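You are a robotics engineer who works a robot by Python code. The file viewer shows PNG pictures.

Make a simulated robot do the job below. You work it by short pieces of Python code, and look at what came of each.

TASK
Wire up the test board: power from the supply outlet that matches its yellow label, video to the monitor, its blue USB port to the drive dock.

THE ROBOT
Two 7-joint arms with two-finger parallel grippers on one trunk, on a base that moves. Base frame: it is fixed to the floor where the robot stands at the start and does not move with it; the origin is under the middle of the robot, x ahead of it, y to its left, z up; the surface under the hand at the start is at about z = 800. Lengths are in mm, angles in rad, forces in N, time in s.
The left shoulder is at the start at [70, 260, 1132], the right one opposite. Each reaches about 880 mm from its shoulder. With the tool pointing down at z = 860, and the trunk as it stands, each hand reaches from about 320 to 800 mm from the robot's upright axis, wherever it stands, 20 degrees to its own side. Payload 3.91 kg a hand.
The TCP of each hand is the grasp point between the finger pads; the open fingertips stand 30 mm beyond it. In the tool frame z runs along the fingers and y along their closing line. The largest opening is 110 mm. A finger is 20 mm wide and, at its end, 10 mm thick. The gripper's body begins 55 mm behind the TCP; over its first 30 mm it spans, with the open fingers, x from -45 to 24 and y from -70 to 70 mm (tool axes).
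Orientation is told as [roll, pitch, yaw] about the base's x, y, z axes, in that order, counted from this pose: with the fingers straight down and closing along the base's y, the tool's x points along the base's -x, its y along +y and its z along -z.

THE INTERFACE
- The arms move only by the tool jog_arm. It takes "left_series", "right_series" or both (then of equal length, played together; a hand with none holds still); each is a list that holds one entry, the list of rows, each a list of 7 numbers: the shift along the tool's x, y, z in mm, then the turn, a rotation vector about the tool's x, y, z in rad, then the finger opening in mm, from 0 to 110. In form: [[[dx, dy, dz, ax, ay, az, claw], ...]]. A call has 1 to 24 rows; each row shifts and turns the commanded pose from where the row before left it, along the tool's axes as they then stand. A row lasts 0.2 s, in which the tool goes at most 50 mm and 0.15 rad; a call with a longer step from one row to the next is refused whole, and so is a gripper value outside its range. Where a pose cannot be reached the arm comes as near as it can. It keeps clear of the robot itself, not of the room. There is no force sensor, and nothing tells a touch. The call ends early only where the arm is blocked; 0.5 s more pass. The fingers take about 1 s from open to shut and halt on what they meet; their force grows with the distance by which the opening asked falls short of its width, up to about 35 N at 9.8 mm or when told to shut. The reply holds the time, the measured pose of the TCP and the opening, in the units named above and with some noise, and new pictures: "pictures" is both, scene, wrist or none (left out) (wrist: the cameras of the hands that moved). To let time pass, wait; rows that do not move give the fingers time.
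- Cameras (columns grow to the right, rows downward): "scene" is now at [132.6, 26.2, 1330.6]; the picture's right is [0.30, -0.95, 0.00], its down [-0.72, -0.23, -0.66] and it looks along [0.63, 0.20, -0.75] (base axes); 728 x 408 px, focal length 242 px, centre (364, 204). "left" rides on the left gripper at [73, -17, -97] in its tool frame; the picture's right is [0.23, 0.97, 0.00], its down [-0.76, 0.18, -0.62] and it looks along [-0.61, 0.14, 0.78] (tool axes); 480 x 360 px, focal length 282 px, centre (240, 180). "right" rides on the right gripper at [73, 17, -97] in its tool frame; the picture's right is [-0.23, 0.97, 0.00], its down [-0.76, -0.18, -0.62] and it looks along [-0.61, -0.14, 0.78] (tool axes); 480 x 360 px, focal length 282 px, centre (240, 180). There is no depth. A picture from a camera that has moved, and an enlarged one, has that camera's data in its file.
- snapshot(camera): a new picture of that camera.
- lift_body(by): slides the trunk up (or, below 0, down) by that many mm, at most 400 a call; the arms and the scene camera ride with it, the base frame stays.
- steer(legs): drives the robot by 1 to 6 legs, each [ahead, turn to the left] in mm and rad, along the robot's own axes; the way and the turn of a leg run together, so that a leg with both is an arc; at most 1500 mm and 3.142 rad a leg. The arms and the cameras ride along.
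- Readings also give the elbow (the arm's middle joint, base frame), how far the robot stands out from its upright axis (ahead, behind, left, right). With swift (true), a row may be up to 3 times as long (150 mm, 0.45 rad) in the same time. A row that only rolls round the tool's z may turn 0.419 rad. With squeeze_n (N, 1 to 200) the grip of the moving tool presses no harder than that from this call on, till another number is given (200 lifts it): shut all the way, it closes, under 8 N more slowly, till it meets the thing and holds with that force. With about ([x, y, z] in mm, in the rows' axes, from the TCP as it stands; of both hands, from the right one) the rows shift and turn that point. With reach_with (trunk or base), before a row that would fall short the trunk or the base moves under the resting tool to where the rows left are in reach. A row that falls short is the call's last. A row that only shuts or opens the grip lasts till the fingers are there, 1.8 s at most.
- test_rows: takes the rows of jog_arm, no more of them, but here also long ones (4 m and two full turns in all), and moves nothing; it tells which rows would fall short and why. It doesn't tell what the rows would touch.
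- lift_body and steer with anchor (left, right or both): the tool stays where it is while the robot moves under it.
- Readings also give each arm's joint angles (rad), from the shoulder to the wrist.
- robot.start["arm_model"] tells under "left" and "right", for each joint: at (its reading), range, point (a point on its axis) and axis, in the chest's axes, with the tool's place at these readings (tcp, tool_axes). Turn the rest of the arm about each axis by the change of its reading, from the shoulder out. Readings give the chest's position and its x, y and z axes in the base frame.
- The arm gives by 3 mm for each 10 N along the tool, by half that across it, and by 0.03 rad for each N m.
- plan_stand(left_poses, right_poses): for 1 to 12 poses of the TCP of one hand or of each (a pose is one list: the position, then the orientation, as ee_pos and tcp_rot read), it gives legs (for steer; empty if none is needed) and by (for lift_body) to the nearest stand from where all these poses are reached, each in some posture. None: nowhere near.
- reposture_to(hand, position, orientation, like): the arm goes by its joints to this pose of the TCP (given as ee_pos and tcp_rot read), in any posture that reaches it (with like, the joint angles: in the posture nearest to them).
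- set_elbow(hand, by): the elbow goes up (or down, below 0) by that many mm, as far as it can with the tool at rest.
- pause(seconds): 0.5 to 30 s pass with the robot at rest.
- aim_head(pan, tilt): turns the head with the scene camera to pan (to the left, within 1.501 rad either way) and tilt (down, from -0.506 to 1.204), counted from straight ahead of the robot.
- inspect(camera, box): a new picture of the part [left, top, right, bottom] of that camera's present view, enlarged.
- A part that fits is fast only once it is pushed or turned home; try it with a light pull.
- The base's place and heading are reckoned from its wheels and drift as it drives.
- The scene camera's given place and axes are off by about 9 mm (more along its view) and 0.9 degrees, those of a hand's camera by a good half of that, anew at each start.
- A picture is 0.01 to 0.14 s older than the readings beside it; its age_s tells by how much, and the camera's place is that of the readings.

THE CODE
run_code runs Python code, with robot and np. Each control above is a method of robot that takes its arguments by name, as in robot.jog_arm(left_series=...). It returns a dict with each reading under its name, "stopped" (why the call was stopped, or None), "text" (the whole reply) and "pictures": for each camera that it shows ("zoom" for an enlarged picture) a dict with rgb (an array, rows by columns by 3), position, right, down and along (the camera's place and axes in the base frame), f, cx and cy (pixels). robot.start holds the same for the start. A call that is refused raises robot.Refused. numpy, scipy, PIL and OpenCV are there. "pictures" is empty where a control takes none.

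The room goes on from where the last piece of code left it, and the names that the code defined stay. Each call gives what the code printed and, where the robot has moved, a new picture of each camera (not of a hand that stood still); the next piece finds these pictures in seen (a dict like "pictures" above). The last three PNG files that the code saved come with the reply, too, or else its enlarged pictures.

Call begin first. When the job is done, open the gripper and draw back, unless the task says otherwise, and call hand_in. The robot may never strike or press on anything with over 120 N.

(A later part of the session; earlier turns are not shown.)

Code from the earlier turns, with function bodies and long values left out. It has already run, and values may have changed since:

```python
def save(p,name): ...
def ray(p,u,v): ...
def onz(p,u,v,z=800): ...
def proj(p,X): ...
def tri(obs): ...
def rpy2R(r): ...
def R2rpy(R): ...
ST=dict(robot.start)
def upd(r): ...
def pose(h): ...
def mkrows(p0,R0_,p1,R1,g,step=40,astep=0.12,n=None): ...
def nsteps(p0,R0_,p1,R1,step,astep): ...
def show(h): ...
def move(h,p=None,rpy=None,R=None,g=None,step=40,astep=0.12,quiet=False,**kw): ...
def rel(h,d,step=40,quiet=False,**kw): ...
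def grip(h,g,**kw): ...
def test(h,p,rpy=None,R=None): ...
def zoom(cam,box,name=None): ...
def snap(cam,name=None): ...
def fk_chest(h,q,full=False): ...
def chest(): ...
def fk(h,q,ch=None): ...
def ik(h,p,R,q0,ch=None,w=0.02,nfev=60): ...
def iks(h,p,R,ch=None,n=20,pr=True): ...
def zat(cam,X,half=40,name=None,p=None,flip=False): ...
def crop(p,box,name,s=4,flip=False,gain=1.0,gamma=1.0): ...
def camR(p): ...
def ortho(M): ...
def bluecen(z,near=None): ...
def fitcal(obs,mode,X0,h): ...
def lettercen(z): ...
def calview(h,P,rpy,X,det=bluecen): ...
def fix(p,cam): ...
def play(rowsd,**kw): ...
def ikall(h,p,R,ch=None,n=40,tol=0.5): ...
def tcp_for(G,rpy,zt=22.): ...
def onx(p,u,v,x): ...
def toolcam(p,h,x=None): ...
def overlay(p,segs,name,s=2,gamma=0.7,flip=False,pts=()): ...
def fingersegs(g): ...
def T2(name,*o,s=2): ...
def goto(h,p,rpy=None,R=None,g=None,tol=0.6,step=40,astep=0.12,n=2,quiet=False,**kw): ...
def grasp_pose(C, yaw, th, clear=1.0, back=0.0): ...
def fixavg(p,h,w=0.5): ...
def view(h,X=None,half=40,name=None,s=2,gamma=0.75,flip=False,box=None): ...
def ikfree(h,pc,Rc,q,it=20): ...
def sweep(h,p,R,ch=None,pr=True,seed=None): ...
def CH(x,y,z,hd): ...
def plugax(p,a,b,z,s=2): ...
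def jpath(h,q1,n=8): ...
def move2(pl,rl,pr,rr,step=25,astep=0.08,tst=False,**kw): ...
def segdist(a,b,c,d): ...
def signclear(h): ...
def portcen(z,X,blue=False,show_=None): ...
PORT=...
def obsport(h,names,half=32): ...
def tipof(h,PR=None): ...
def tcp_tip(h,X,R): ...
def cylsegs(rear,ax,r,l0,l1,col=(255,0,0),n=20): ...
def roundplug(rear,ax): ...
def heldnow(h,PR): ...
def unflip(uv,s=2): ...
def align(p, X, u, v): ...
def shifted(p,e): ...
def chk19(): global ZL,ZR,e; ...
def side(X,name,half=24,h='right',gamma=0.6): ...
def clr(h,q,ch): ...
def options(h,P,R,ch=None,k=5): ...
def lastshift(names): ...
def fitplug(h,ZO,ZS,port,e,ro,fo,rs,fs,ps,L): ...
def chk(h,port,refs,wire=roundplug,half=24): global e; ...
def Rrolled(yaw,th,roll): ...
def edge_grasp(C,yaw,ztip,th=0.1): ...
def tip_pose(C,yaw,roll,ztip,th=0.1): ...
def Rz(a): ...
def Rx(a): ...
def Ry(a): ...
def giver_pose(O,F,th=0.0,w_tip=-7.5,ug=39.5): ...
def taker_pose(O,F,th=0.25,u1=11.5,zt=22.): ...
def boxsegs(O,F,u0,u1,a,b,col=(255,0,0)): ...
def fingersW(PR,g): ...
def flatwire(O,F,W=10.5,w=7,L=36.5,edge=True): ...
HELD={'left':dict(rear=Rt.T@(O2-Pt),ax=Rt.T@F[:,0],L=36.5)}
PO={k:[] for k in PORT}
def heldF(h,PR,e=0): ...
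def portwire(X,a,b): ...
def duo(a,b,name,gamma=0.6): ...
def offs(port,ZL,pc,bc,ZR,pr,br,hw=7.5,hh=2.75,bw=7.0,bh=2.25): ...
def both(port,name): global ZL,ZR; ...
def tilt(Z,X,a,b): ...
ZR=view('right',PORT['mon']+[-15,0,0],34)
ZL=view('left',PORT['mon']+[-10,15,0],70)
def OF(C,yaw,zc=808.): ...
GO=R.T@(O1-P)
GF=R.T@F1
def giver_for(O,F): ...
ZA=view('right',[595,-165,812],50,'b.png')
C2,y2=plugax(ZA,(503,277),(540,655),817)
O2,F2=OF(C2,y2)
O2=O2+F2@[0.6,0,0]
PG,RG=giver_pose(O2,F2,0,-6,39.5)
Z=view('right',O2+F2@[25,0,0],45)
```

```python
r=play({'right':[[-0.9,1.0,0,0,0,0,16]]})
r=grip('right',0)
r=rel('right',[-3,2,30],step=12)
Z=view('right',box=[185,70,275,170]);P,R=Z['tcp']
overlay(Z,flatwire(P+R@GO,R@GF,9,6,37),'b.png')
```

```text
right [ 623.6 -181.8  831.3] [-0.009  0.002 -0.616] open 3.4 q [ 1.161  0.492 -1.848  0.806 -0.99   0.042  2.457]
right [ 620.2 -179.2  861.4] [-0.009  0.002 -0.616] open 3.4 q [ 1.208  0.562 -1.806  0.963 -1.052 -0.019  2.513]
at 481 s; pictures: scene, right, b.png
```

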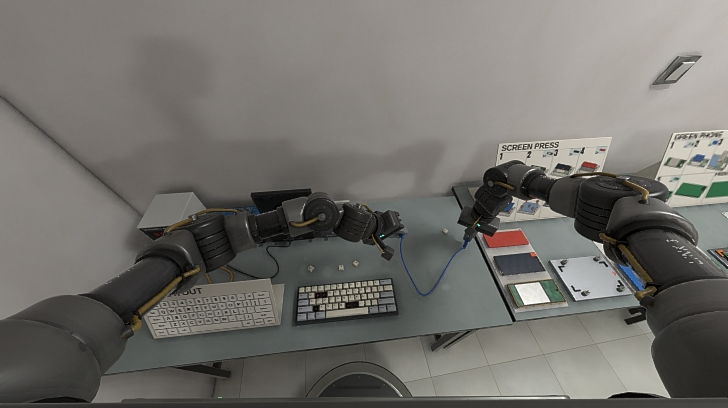

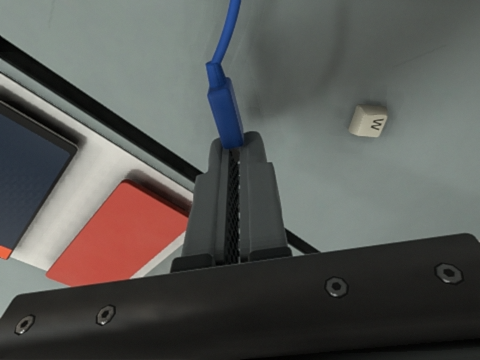

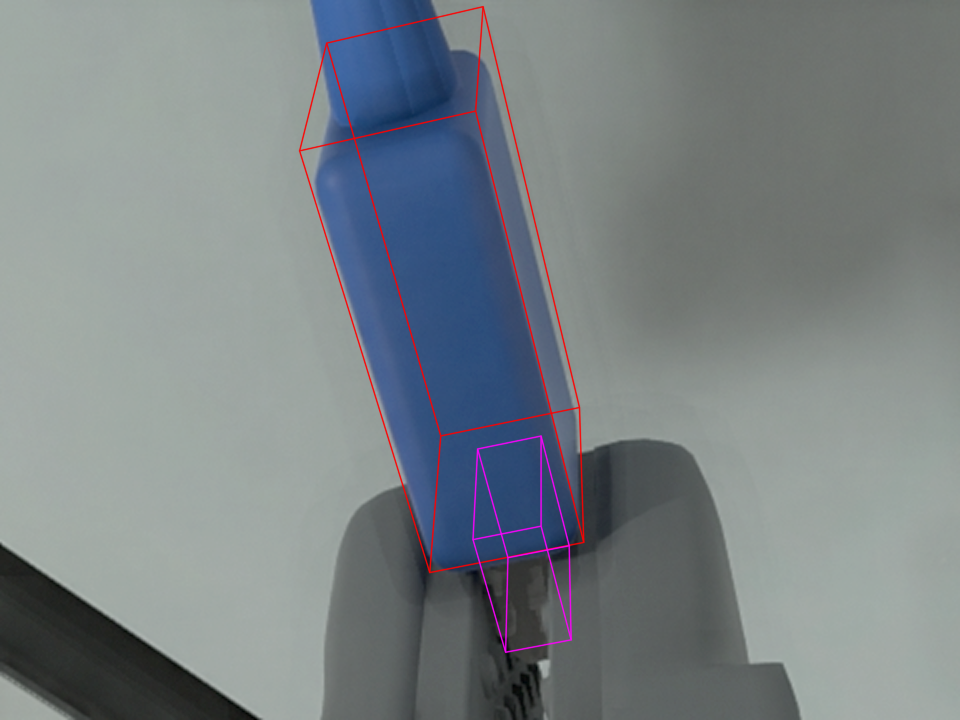

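```python
GO=GO+[-1.1,0.2,0]
r=move('right',[600,-160,950],rpy=[0.3,0,-0.4],step=20)
upd(robot.lift_body(by=30,anchor='both'));print(ST['chest position'])
for yw in(0,-0.2): sweep('left',[600,230,1010],rpy2R([-0.3,-0.25,yw]))
sweep('right',[520,-130,1010],Rrolled(-0.26,0,0.9))
move2([600,230,1010],[-0.3,-0.25,0.0],[520,-130,1010],Rrolled(-0.26,0,0.9),tst=True)
```

```text
right [ 599.7 -159.5  950.7] [ 0.306  0.001 -0.4  ] open 3.4 q [ 1.288  0.86  -1.695  1.41  -0.983  0.079  2.396]
[90.4, 259.1, 1402.4]
    q3 -1.19..-1.74 q7 2.8..3.0 m0.17 | q3 -2.53..-2.53 q7 -2.9..-2.9 m0.03
    q3 -1.11..-2.30 q7 2.5..3.0 m0.34
    q3 -0.35..-2.49 q7 1.9..2.5 m0.81
every row is in reach
at 483 s; pictures: scene, right
```

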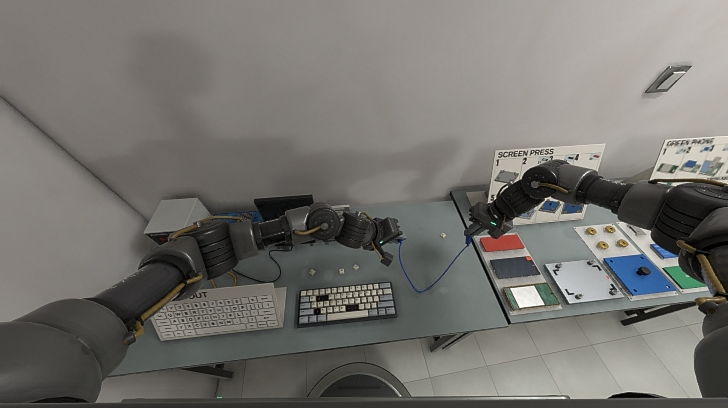

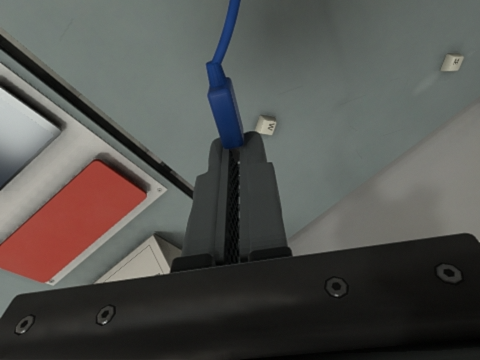

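```python
r=move2([600,230,1010],[-0.3,-0.25,-0.2],[530,-140,1010],Rrolled(-0.26,0,0.9),step=15,astep=0.06)
SV=view('scene',[520,60,920],110,'s.png')
```

```text
left [ 602.3  231.  1012.5] [-0.302 -0.248 -0.195] open 15.8 q [ 1.168  0.298 -1.459  1.674 -1.189 -0.496  2.627]
right [ 530.5 -139.3 1012.9] [ 0.895 -0.003 -0.264] open 3.4 q [ 1.045  1.136 -1.557  1.564 -0.614  0.553  2.194]
apart 377 out [551.0, 284.0, 405.0, 656.0] elbows [534.5, 555.7, 1261.6] [256.6, -351.9, 1310.0]
at 486 s; pictures: scene, right, left, s.png
```

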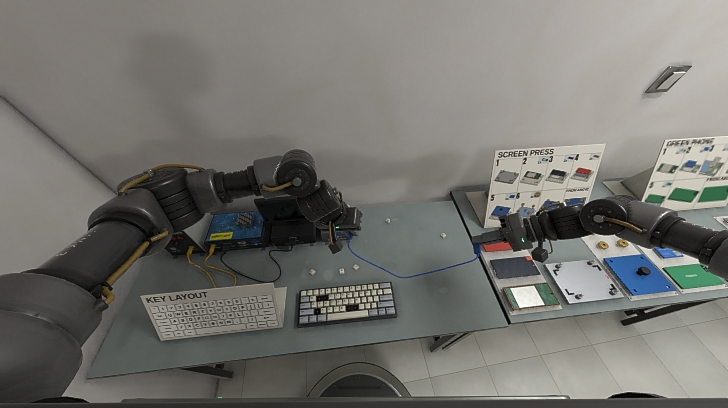

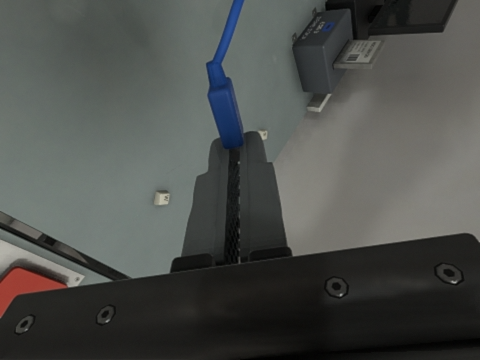

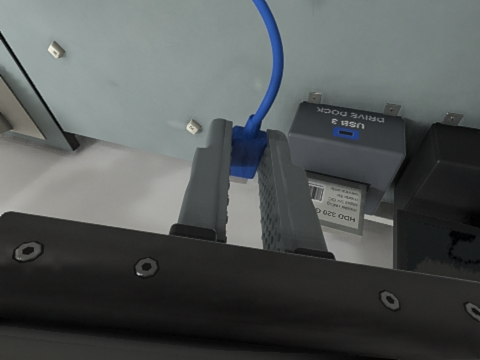

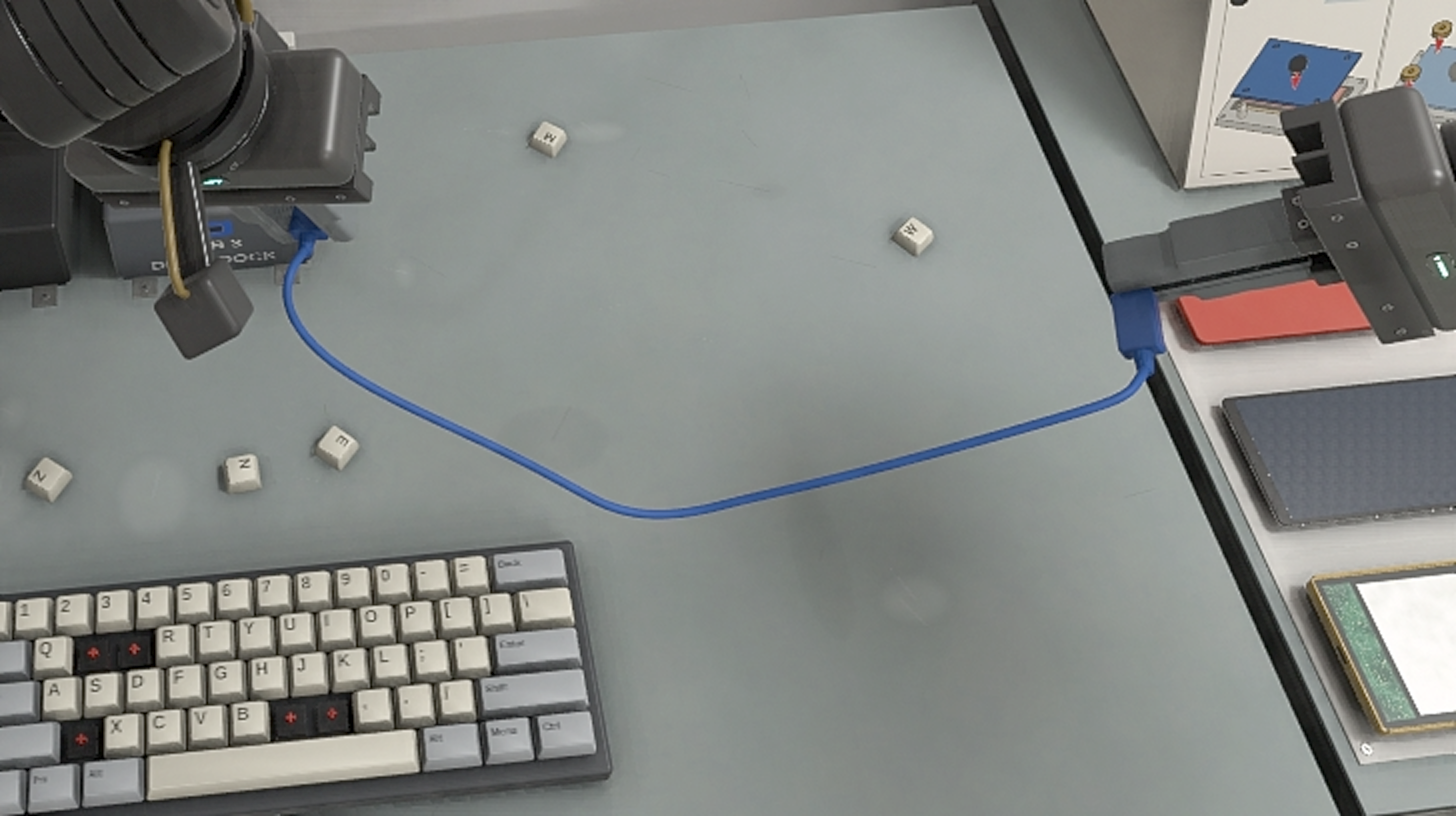

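```python
r=upd(robot.steer(legs=[[0,0.405]]));print(r['stopped'],ST['robot x, y, heading'],ST['stands out'],ST['chest position']);show('left');show('right')
SV=view('scene',[560,330,880],120,'s.png')
```

```text
None [89.3, 262.4, 0.305] [551.0, 284.0, 405.0, 656.0] [89.5, 258.5, 1402.2]
left [ 569.4  438.3 1012.2] [-0.297 -0.25   0.218] open 15.8 q [ 1.168  0.297 -1.459  1.674 -1.192 -0.497  2.63 ]
right [ 653.2   70.9 1014.1] [ 0.895 -0.006  0.149] open 3.4 q [ 1.045  1.136 -1.555  1.564 -0.614  0.553  2.194]
at 488 s; pictures: scene, right, left, s.png
```

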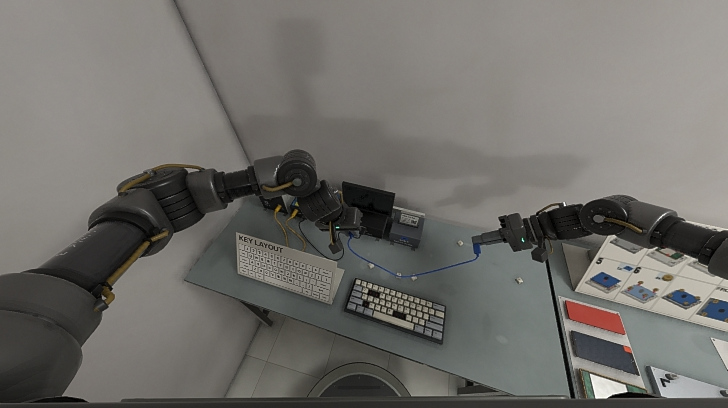

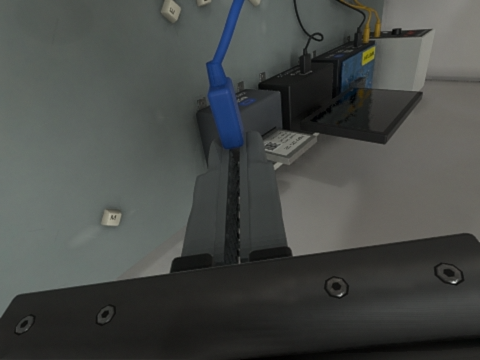

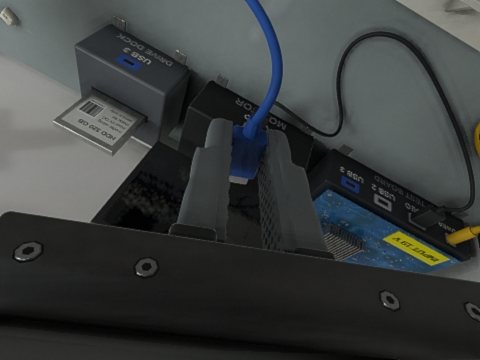

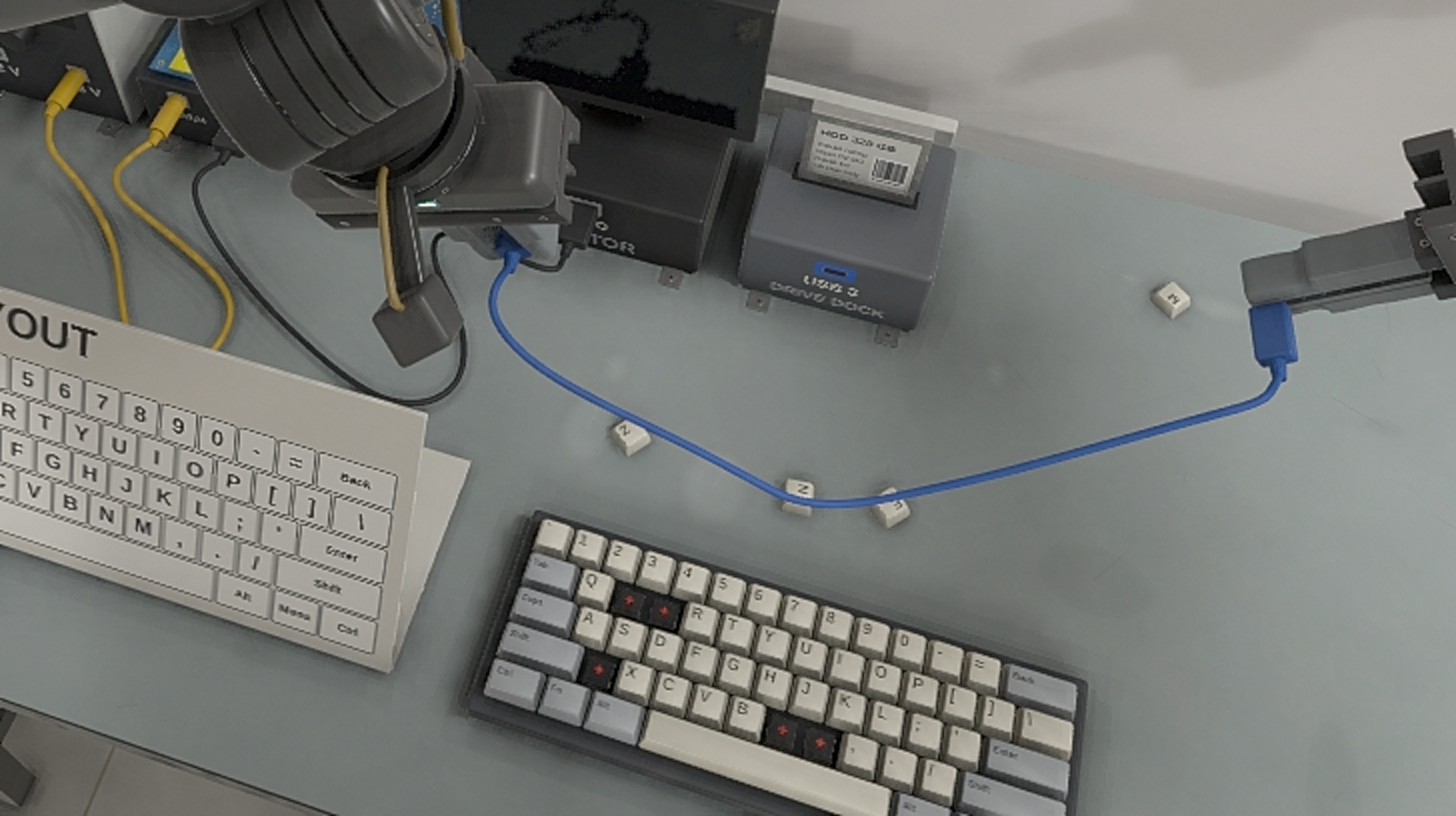

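```python
RL=rpy2R([0,-0.25,0])
print(tcp_tip('left',PORT['usb3']+[-9,0,0],RL))
r=move2([625,568,960],RL,[635,225,1015],Rrolled(0.15,0,1.0),step=15,astep=0.06)
upd(robot.lift_body(by=-35,anchor='both'));print(ST['chest position'])
signclear('left')
PO['usb3']=[]
obsport('left',['usb3']);obsport('right',['usb3'])
a=view('left',name='a.png');b=view('right',name='b.png')
```

```text
[654.665 567.9   867.676]
left [626.4 569.5 959.9] [ 0.004 -0.255 -0.004] open 15.8 q [ 1.213  0.309 -1.58   1.262 -1.124 -0.428  2.105]
right [ 633.5  225.7 1016.3] [0.997 0.003 0.151] open 3.4 q [ 0.977  0.895 -1.47   1.648 -0.511  0.335  2.37 ]
apart 348 out [637.0, 284.0, 416.0, 609.0] elbows [381.5, 713.7, 1274.8] [524.8, -166.3, 1260.3]
[91.0, 259.0, 1365.9]
left sign clearance: forearm 162 camera 83
usb3 not found
usb3 [692.6   570.618 844.698] area 105
at 492 s; pictures: scene, right, left, a.png, b.png
```

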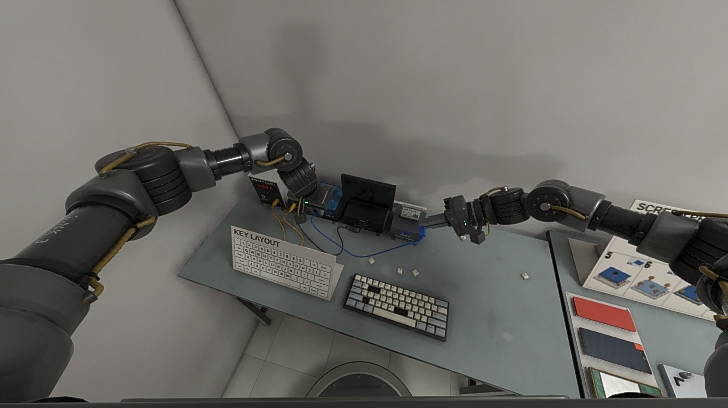

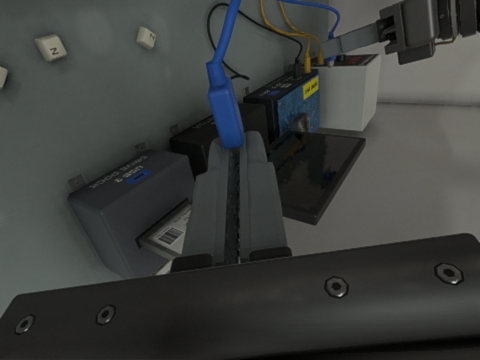

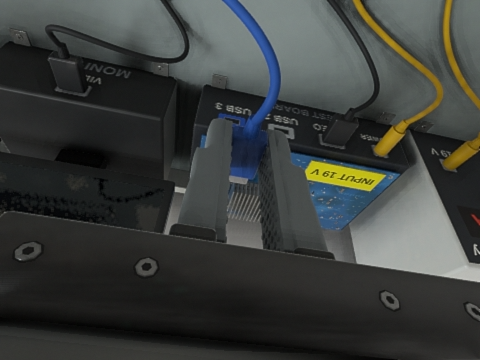

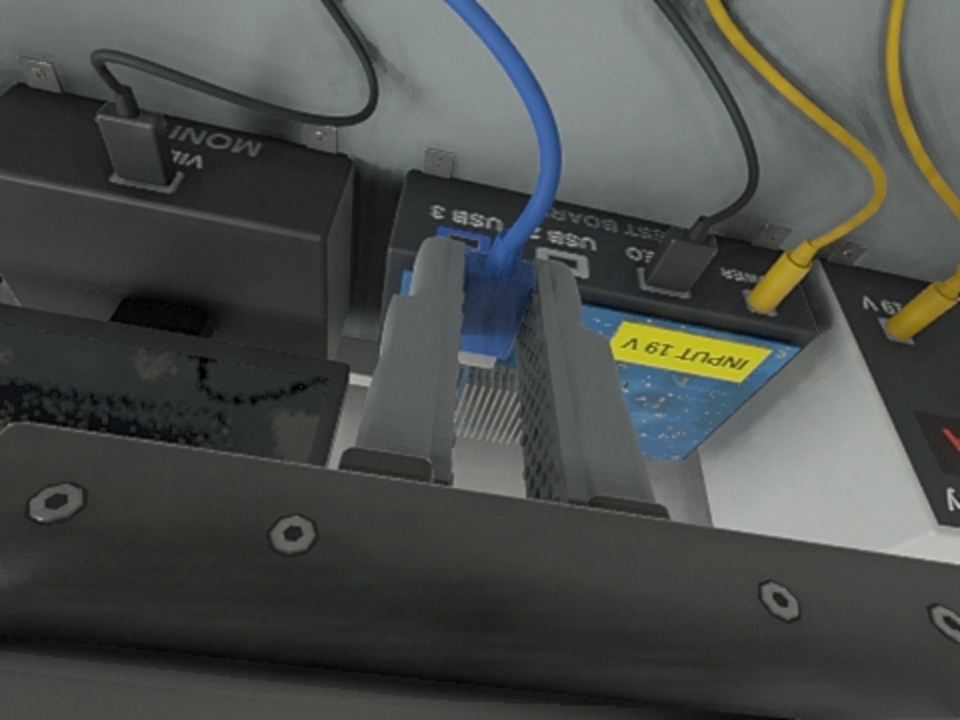

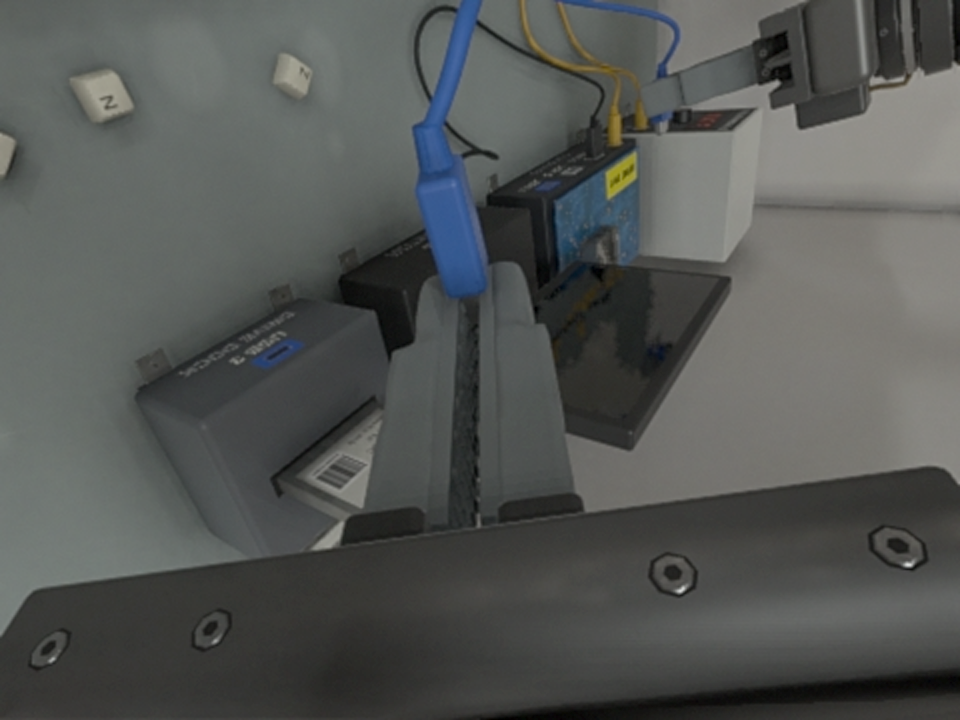

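```python
r=move2(tcp_tip('left',PORT['usb3']+[-20,0,8],RL),RL,[632,265,1002],Rrolled(0.15,0,1.0),step=15,astep=0.06)
r=goto('left',tcp_tip('left',PORT['usb3']+[-9,0,0],RL),R=RL,step=8);signclear('left')
both('usb3','a.png')
SV=view('scene',[570,400,830],100,'s.png')
```

```text
left [643.8 569.2 875.3] [ 0.003 -0.251 -0.001] open 15.8 q [ 1.159  0.234 -1.627  1.047 -0.993 -0.379  1.967]
right [632.2 266.6 999.4] [ 1.007 -0.003  0.154] open 3.4 q [ 1.016  0.84  -1.456  1.684 -0.522  0.269  2.436]
apart 327 out [653.0, 284.0, 390.0, 595.0] elbows [386.4, 687.9, 1214.0] [538.9, -144.1, 1225.3]
left [654.8 568.1 868.6] [ 0.002 -0.25   0.   ] open 15.8 q [ 1.157  0.187 -1.634  0.942 -0.974 -0.342  1.918]
left sign clearance: forearm 102 camera 32
at 496 s; pictures: scene, right, left, a.png, s.png
```

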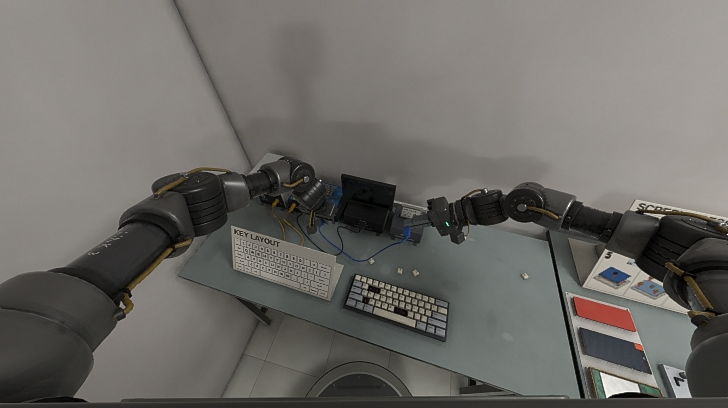

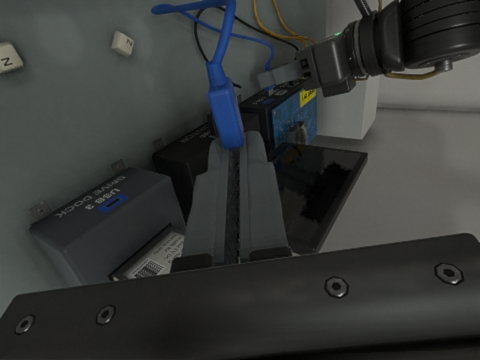

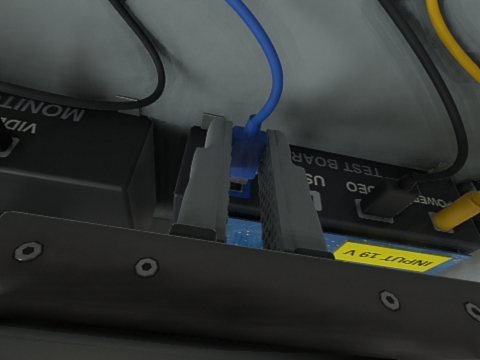

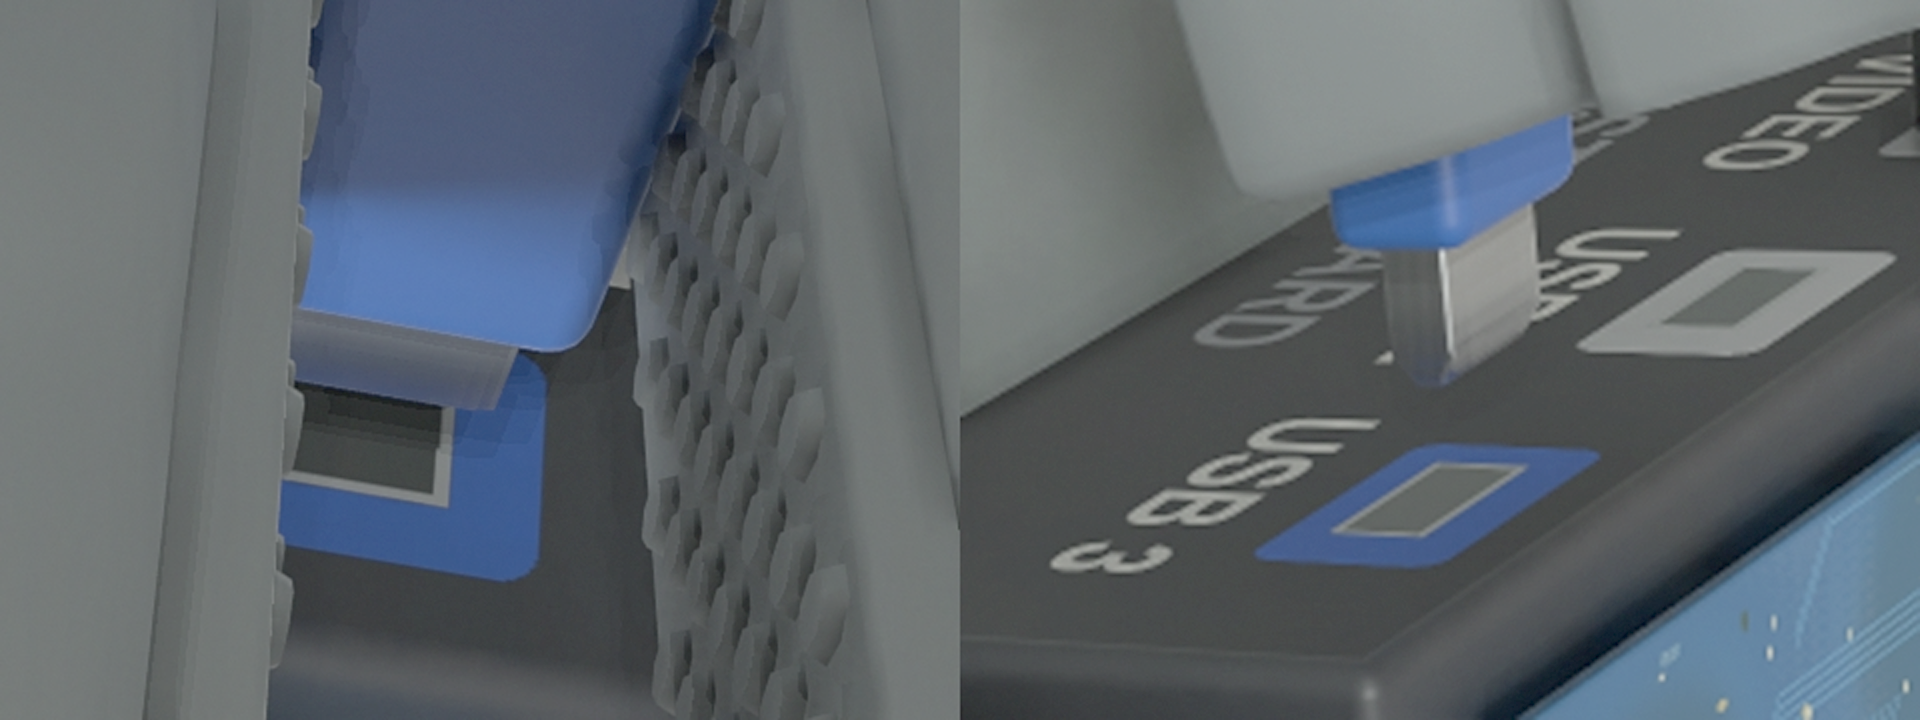

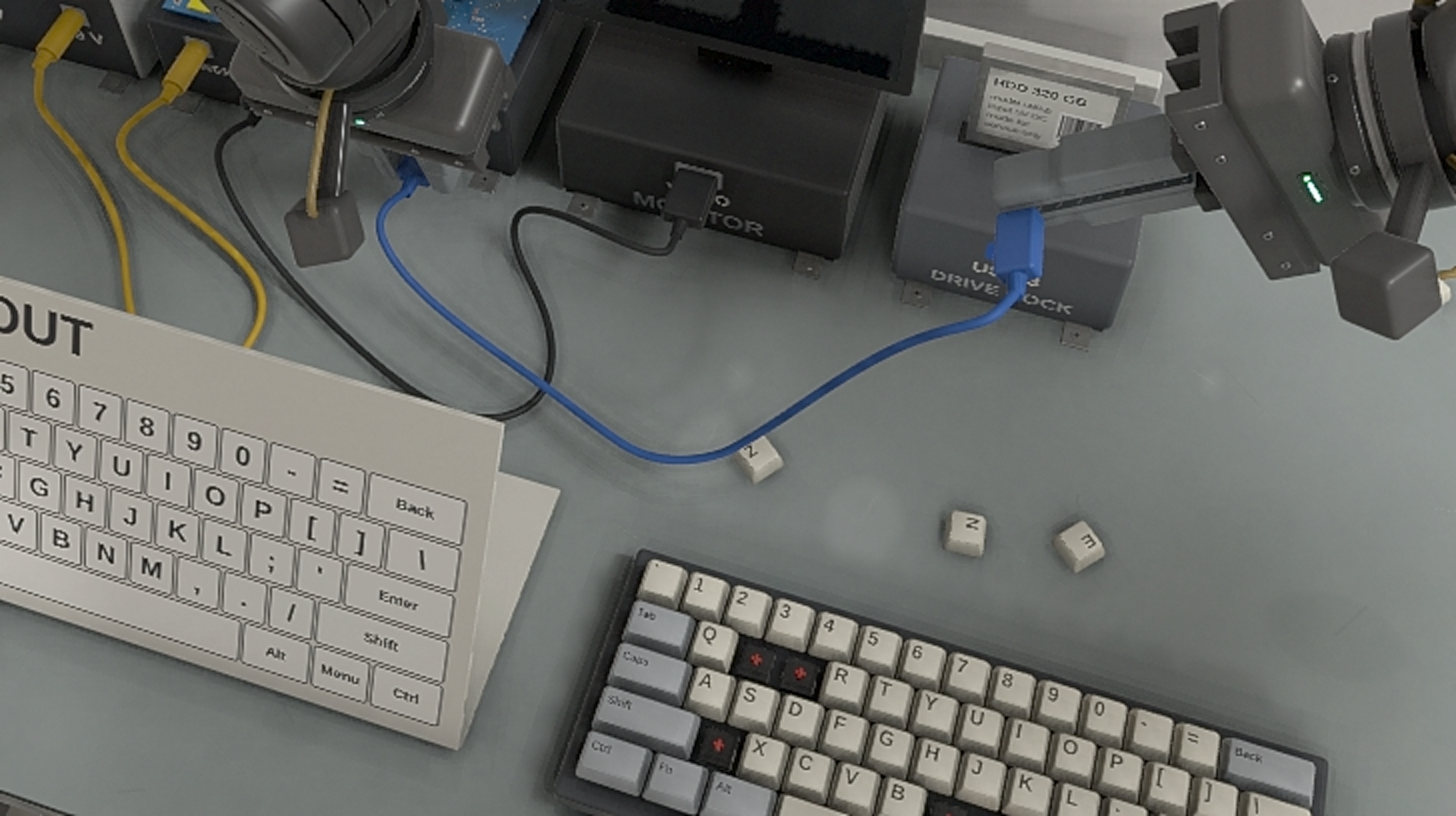

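```python
UK=dict(hw=6.4,hh=2.65,bw=6.0,bh=2.25)
d=offs('usb3',ZL,(435,494),(494,408),ZR,(469,500),(577,307),**UK)
b=align(ZR,PORT['usb3'],469/2,500/2)
X=PORT['usb3']+d
overlay(b,portwire(PORT['usb3'],6.4,2.65)+boxsegs(X,np.eye(3),-9,-1.7,6,2.25,(255,0,255))+boxsegs(X,np.eye(3),-36,-9,8.5,4.6,(255,0,0)),'b.png',gamma=0.6)
a=align(ZL,PORT['usb3']+[0,6.4,2.65],435/2,494/2)
overlay(a,portwire(PORT['usb3'],6.4,2.65)+boxsegs(X,np.eye(3),-9,-1.7,6,2.25,(255,0,255))+boxsegs(X,np.eye(3),-36,-9,8.5,4.6,(255,0,0)),'a.png',gamma=0.6)
```

```text
tip-port [-9.006  0.909  2.9  ] res 0.6569108972962567
at 496 s; pictures: b.png, a.png
```

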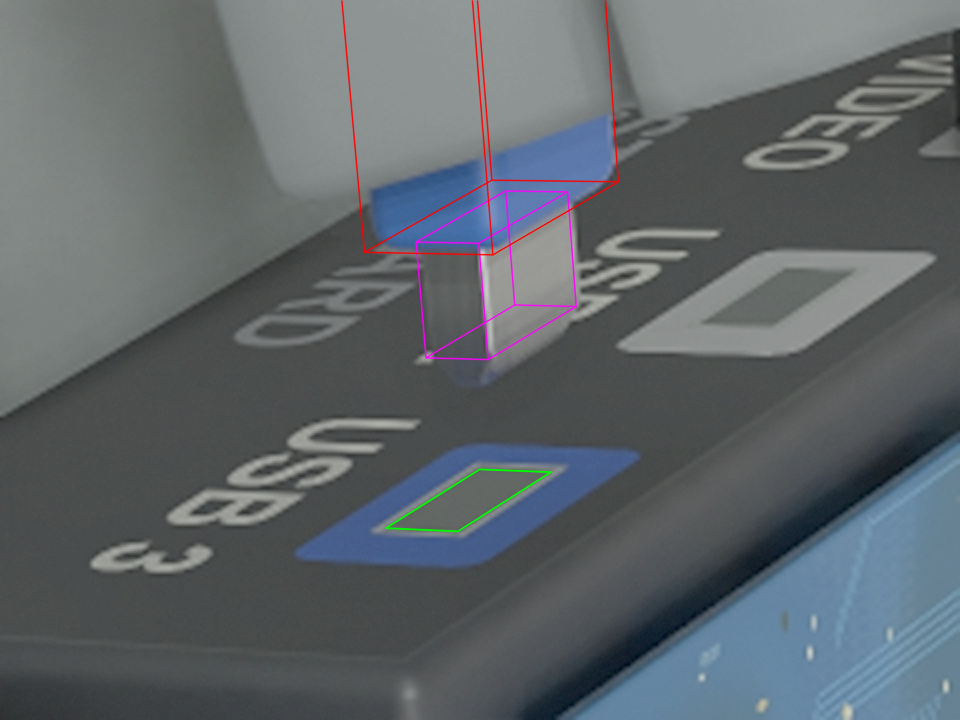

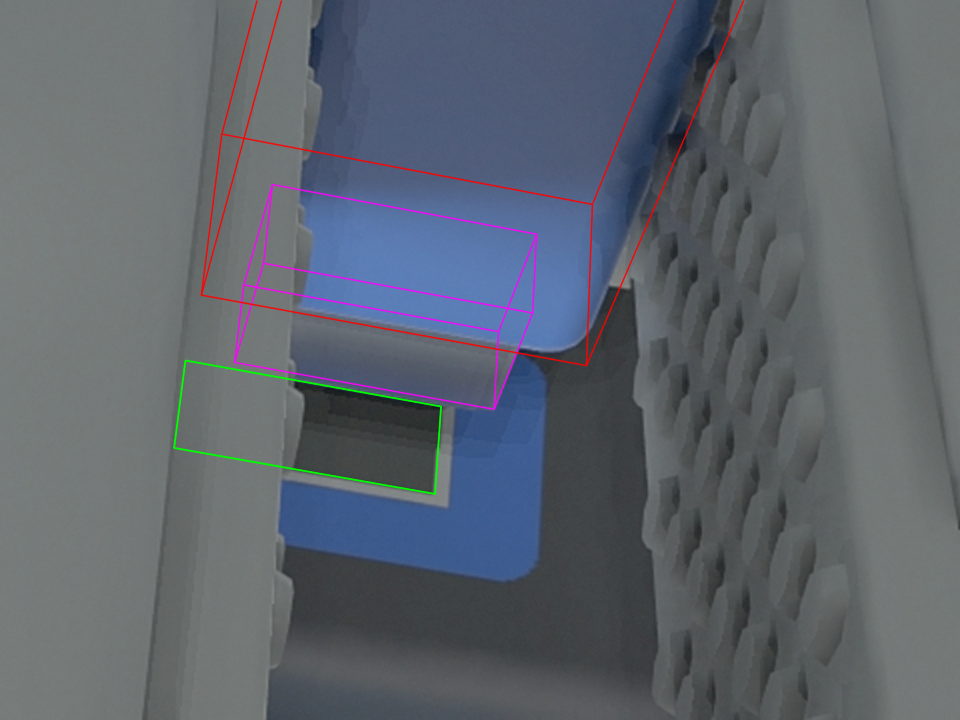

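```python
r=rel('left',[5.5,-0.9,-2.9],step=3)
both('usb3','a.png')
```

```text
left [660.7 568.1 867.6] [ 0.002 -0.25   0.   ] open 15.8 q [ 1.155  0.166 -1.637  0.888 -0.962 -0.323  1.894]
at 496 s; pictures: scene, left, a.png
```

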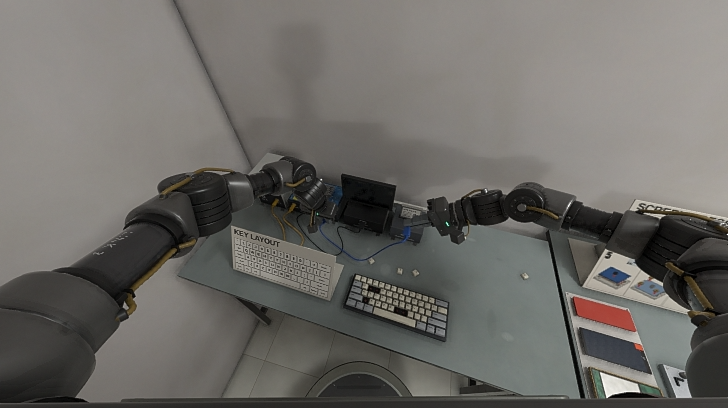

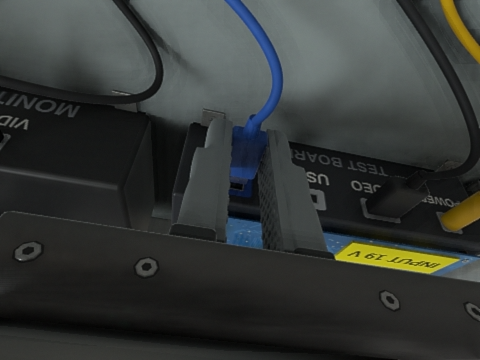

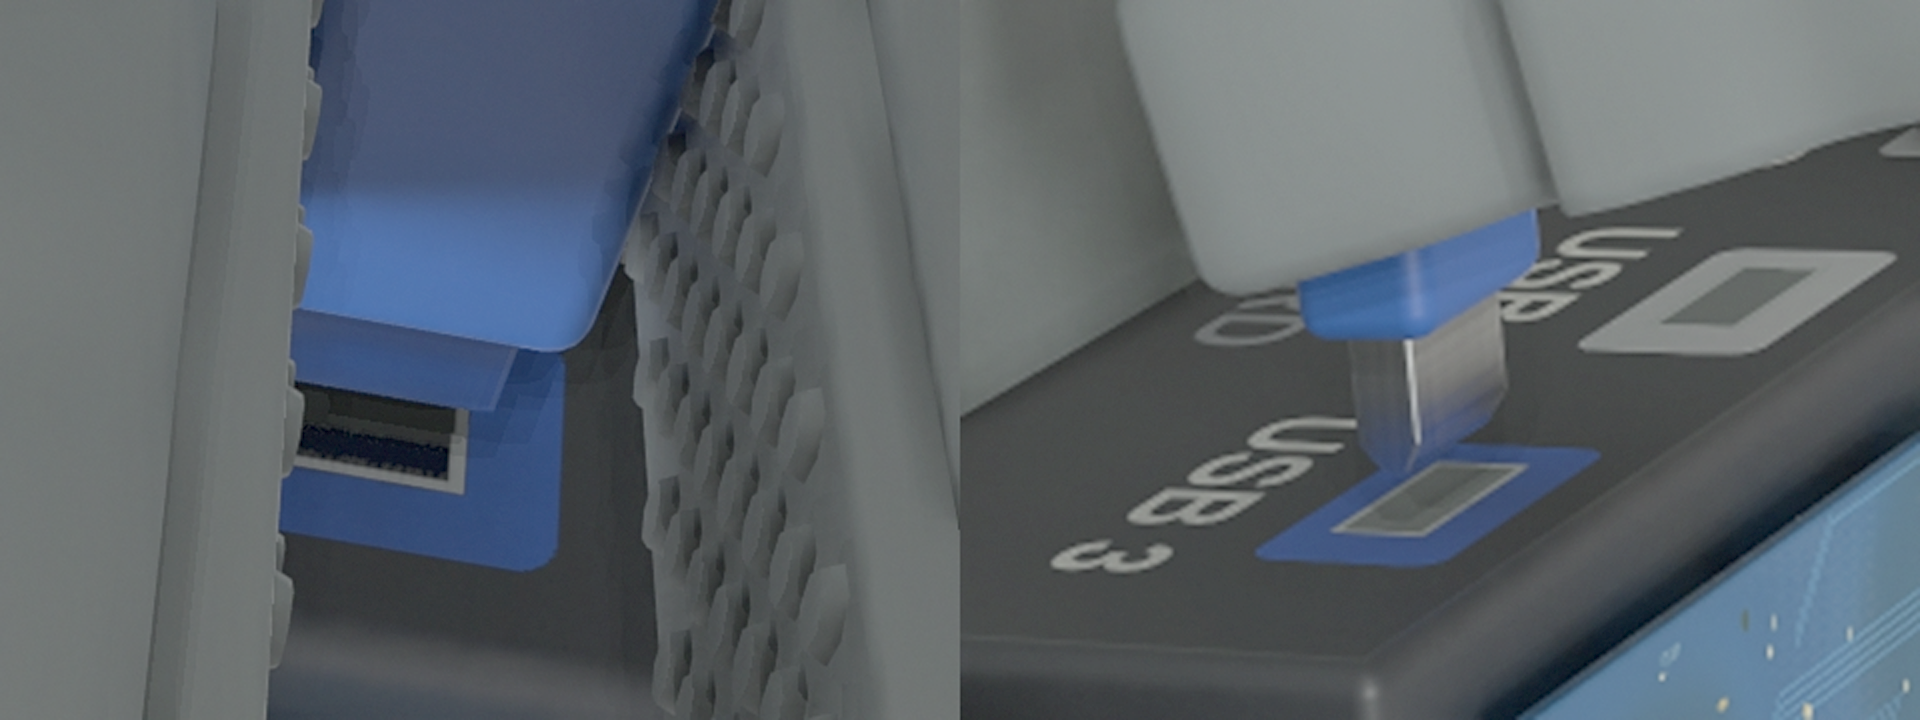

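```python
d=offs('usb3',ZL,(449,480),(494,408),ZR,(469,499),(547,392),**UK)
```

```text
tip-port [-3.296  1.365 -0.159] res 2.127600786103045
at 496 s; pictures: none, as the robot has not moved
```

```python
r=rel('left',[1.5,-1.2,0.1],step=3)
both('usb3','a.png')
```

```text
left [663.3 566.9 866.8] [ 0.002 -0.25   0.   ] open 15.8 q [ 1.157  0.157 -1.635  0.878 -0.963 -0.319  1.89 ]
at 497 s; pictures: scene, a.png
```

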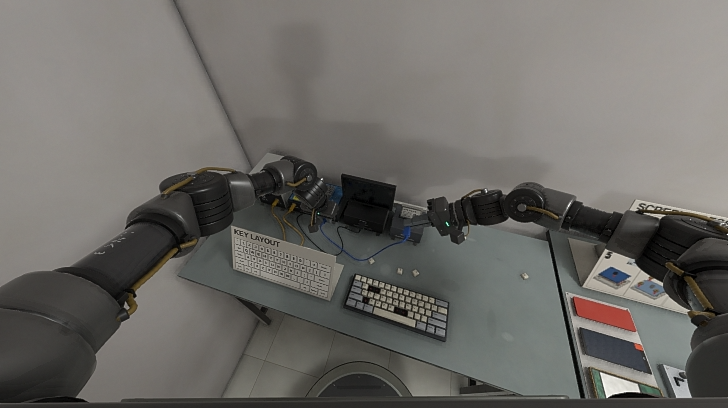

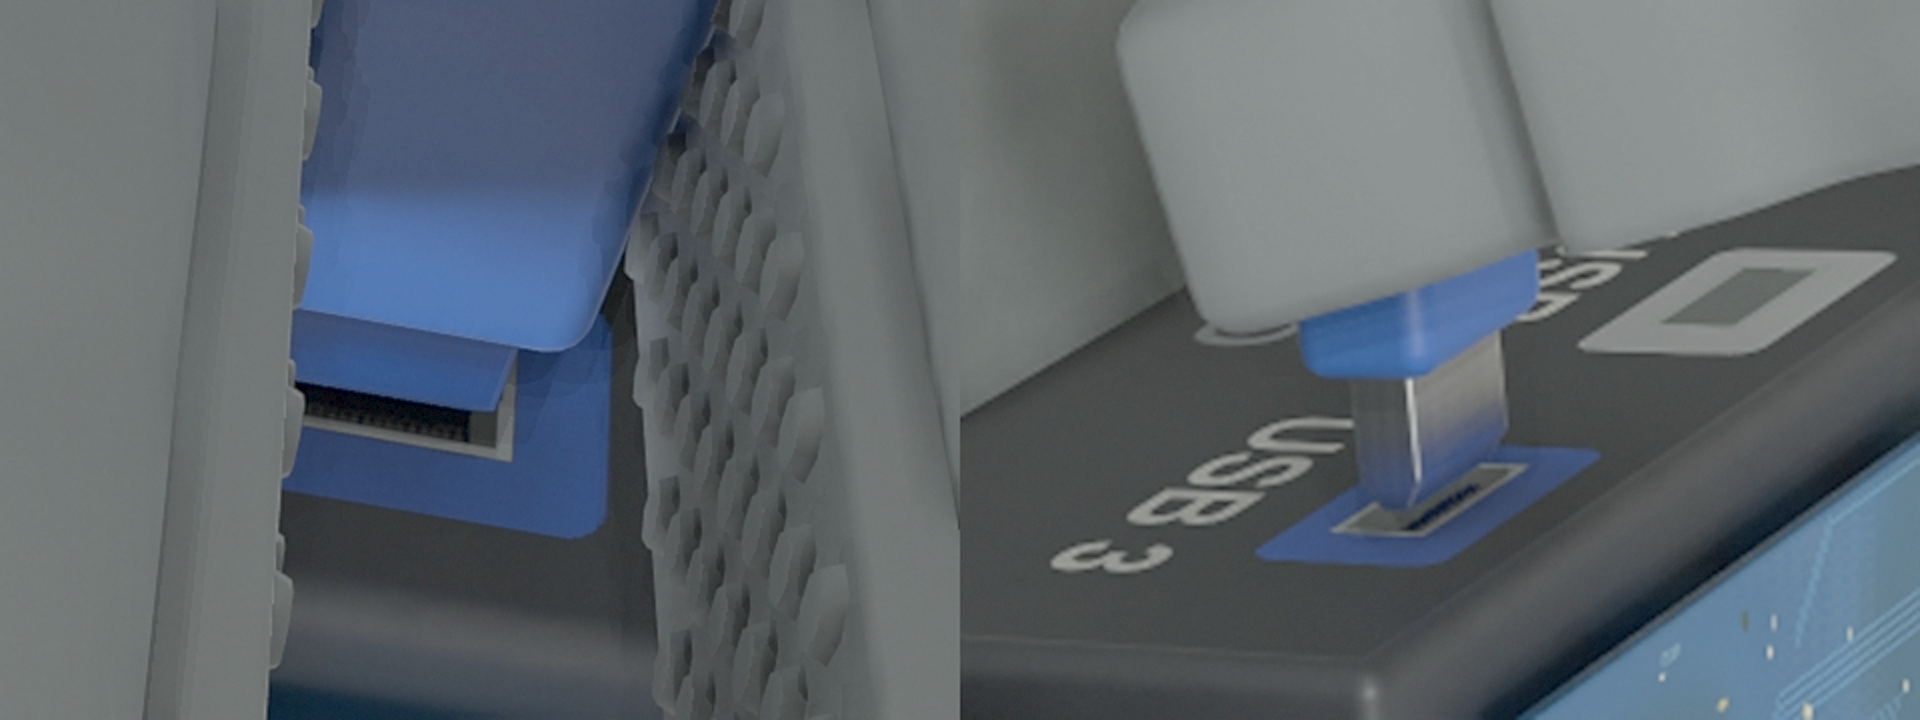

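```python
d=offs('usb3',ZL,(497,447),(494,408),ZR,(469,499),(549,430),**UK)
r=rel('left',[6,-d[1]*0.7,-d[2]*0.7],step=1.5)
both('usb3','a.png')
```

```text
tip-port [-1.359 -0.432  0.777] res 2.05131842436802
left [666.2 566.  866.2] [ 0.004 -0.242 -0.003] open 15.8 q [ 1.159  0.131 -1.639  0.82  -0.965 -0.295  1.868]
at 498 s; pictures: scene, left, a.png
```

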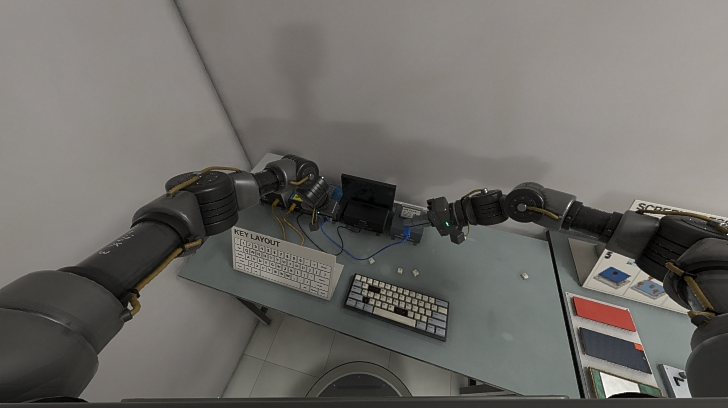

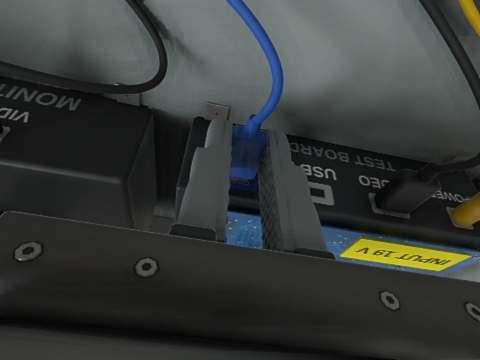

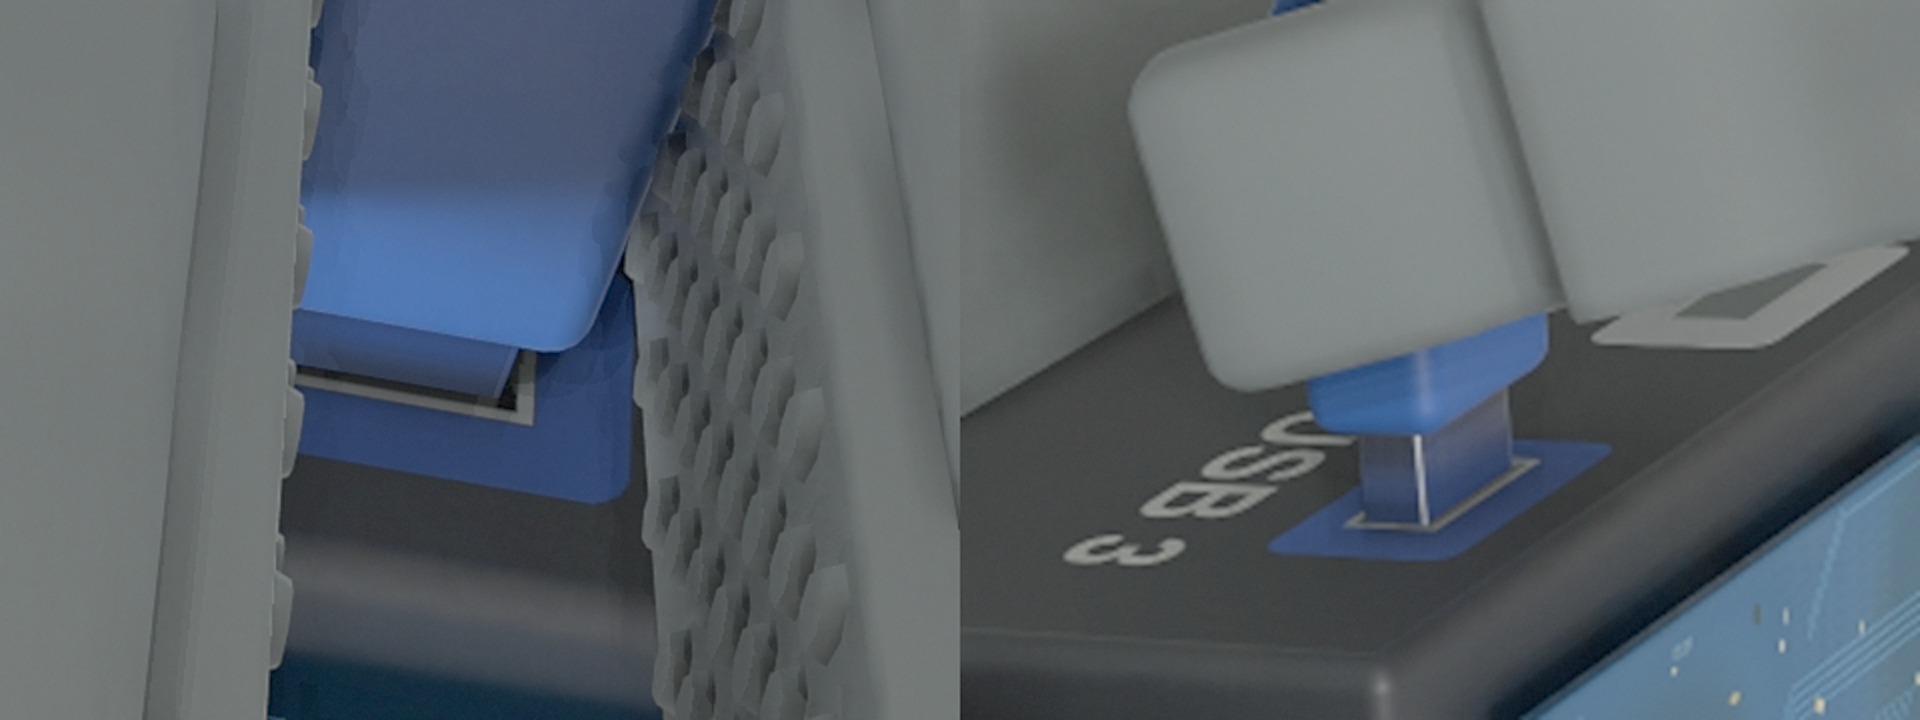

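```python
r=rel('left',[5,0.4,0],step=1.5)
both('usb3','a.png')
```

```text
left [669.  567.2 865.7] [ 0.005 -0.239 -0.005] open 15.8 q [ 1.162  0.117 -1.641  0.782 -0.965 -0.278  1.848]
at 499 s; pictures: scene, a.png
```

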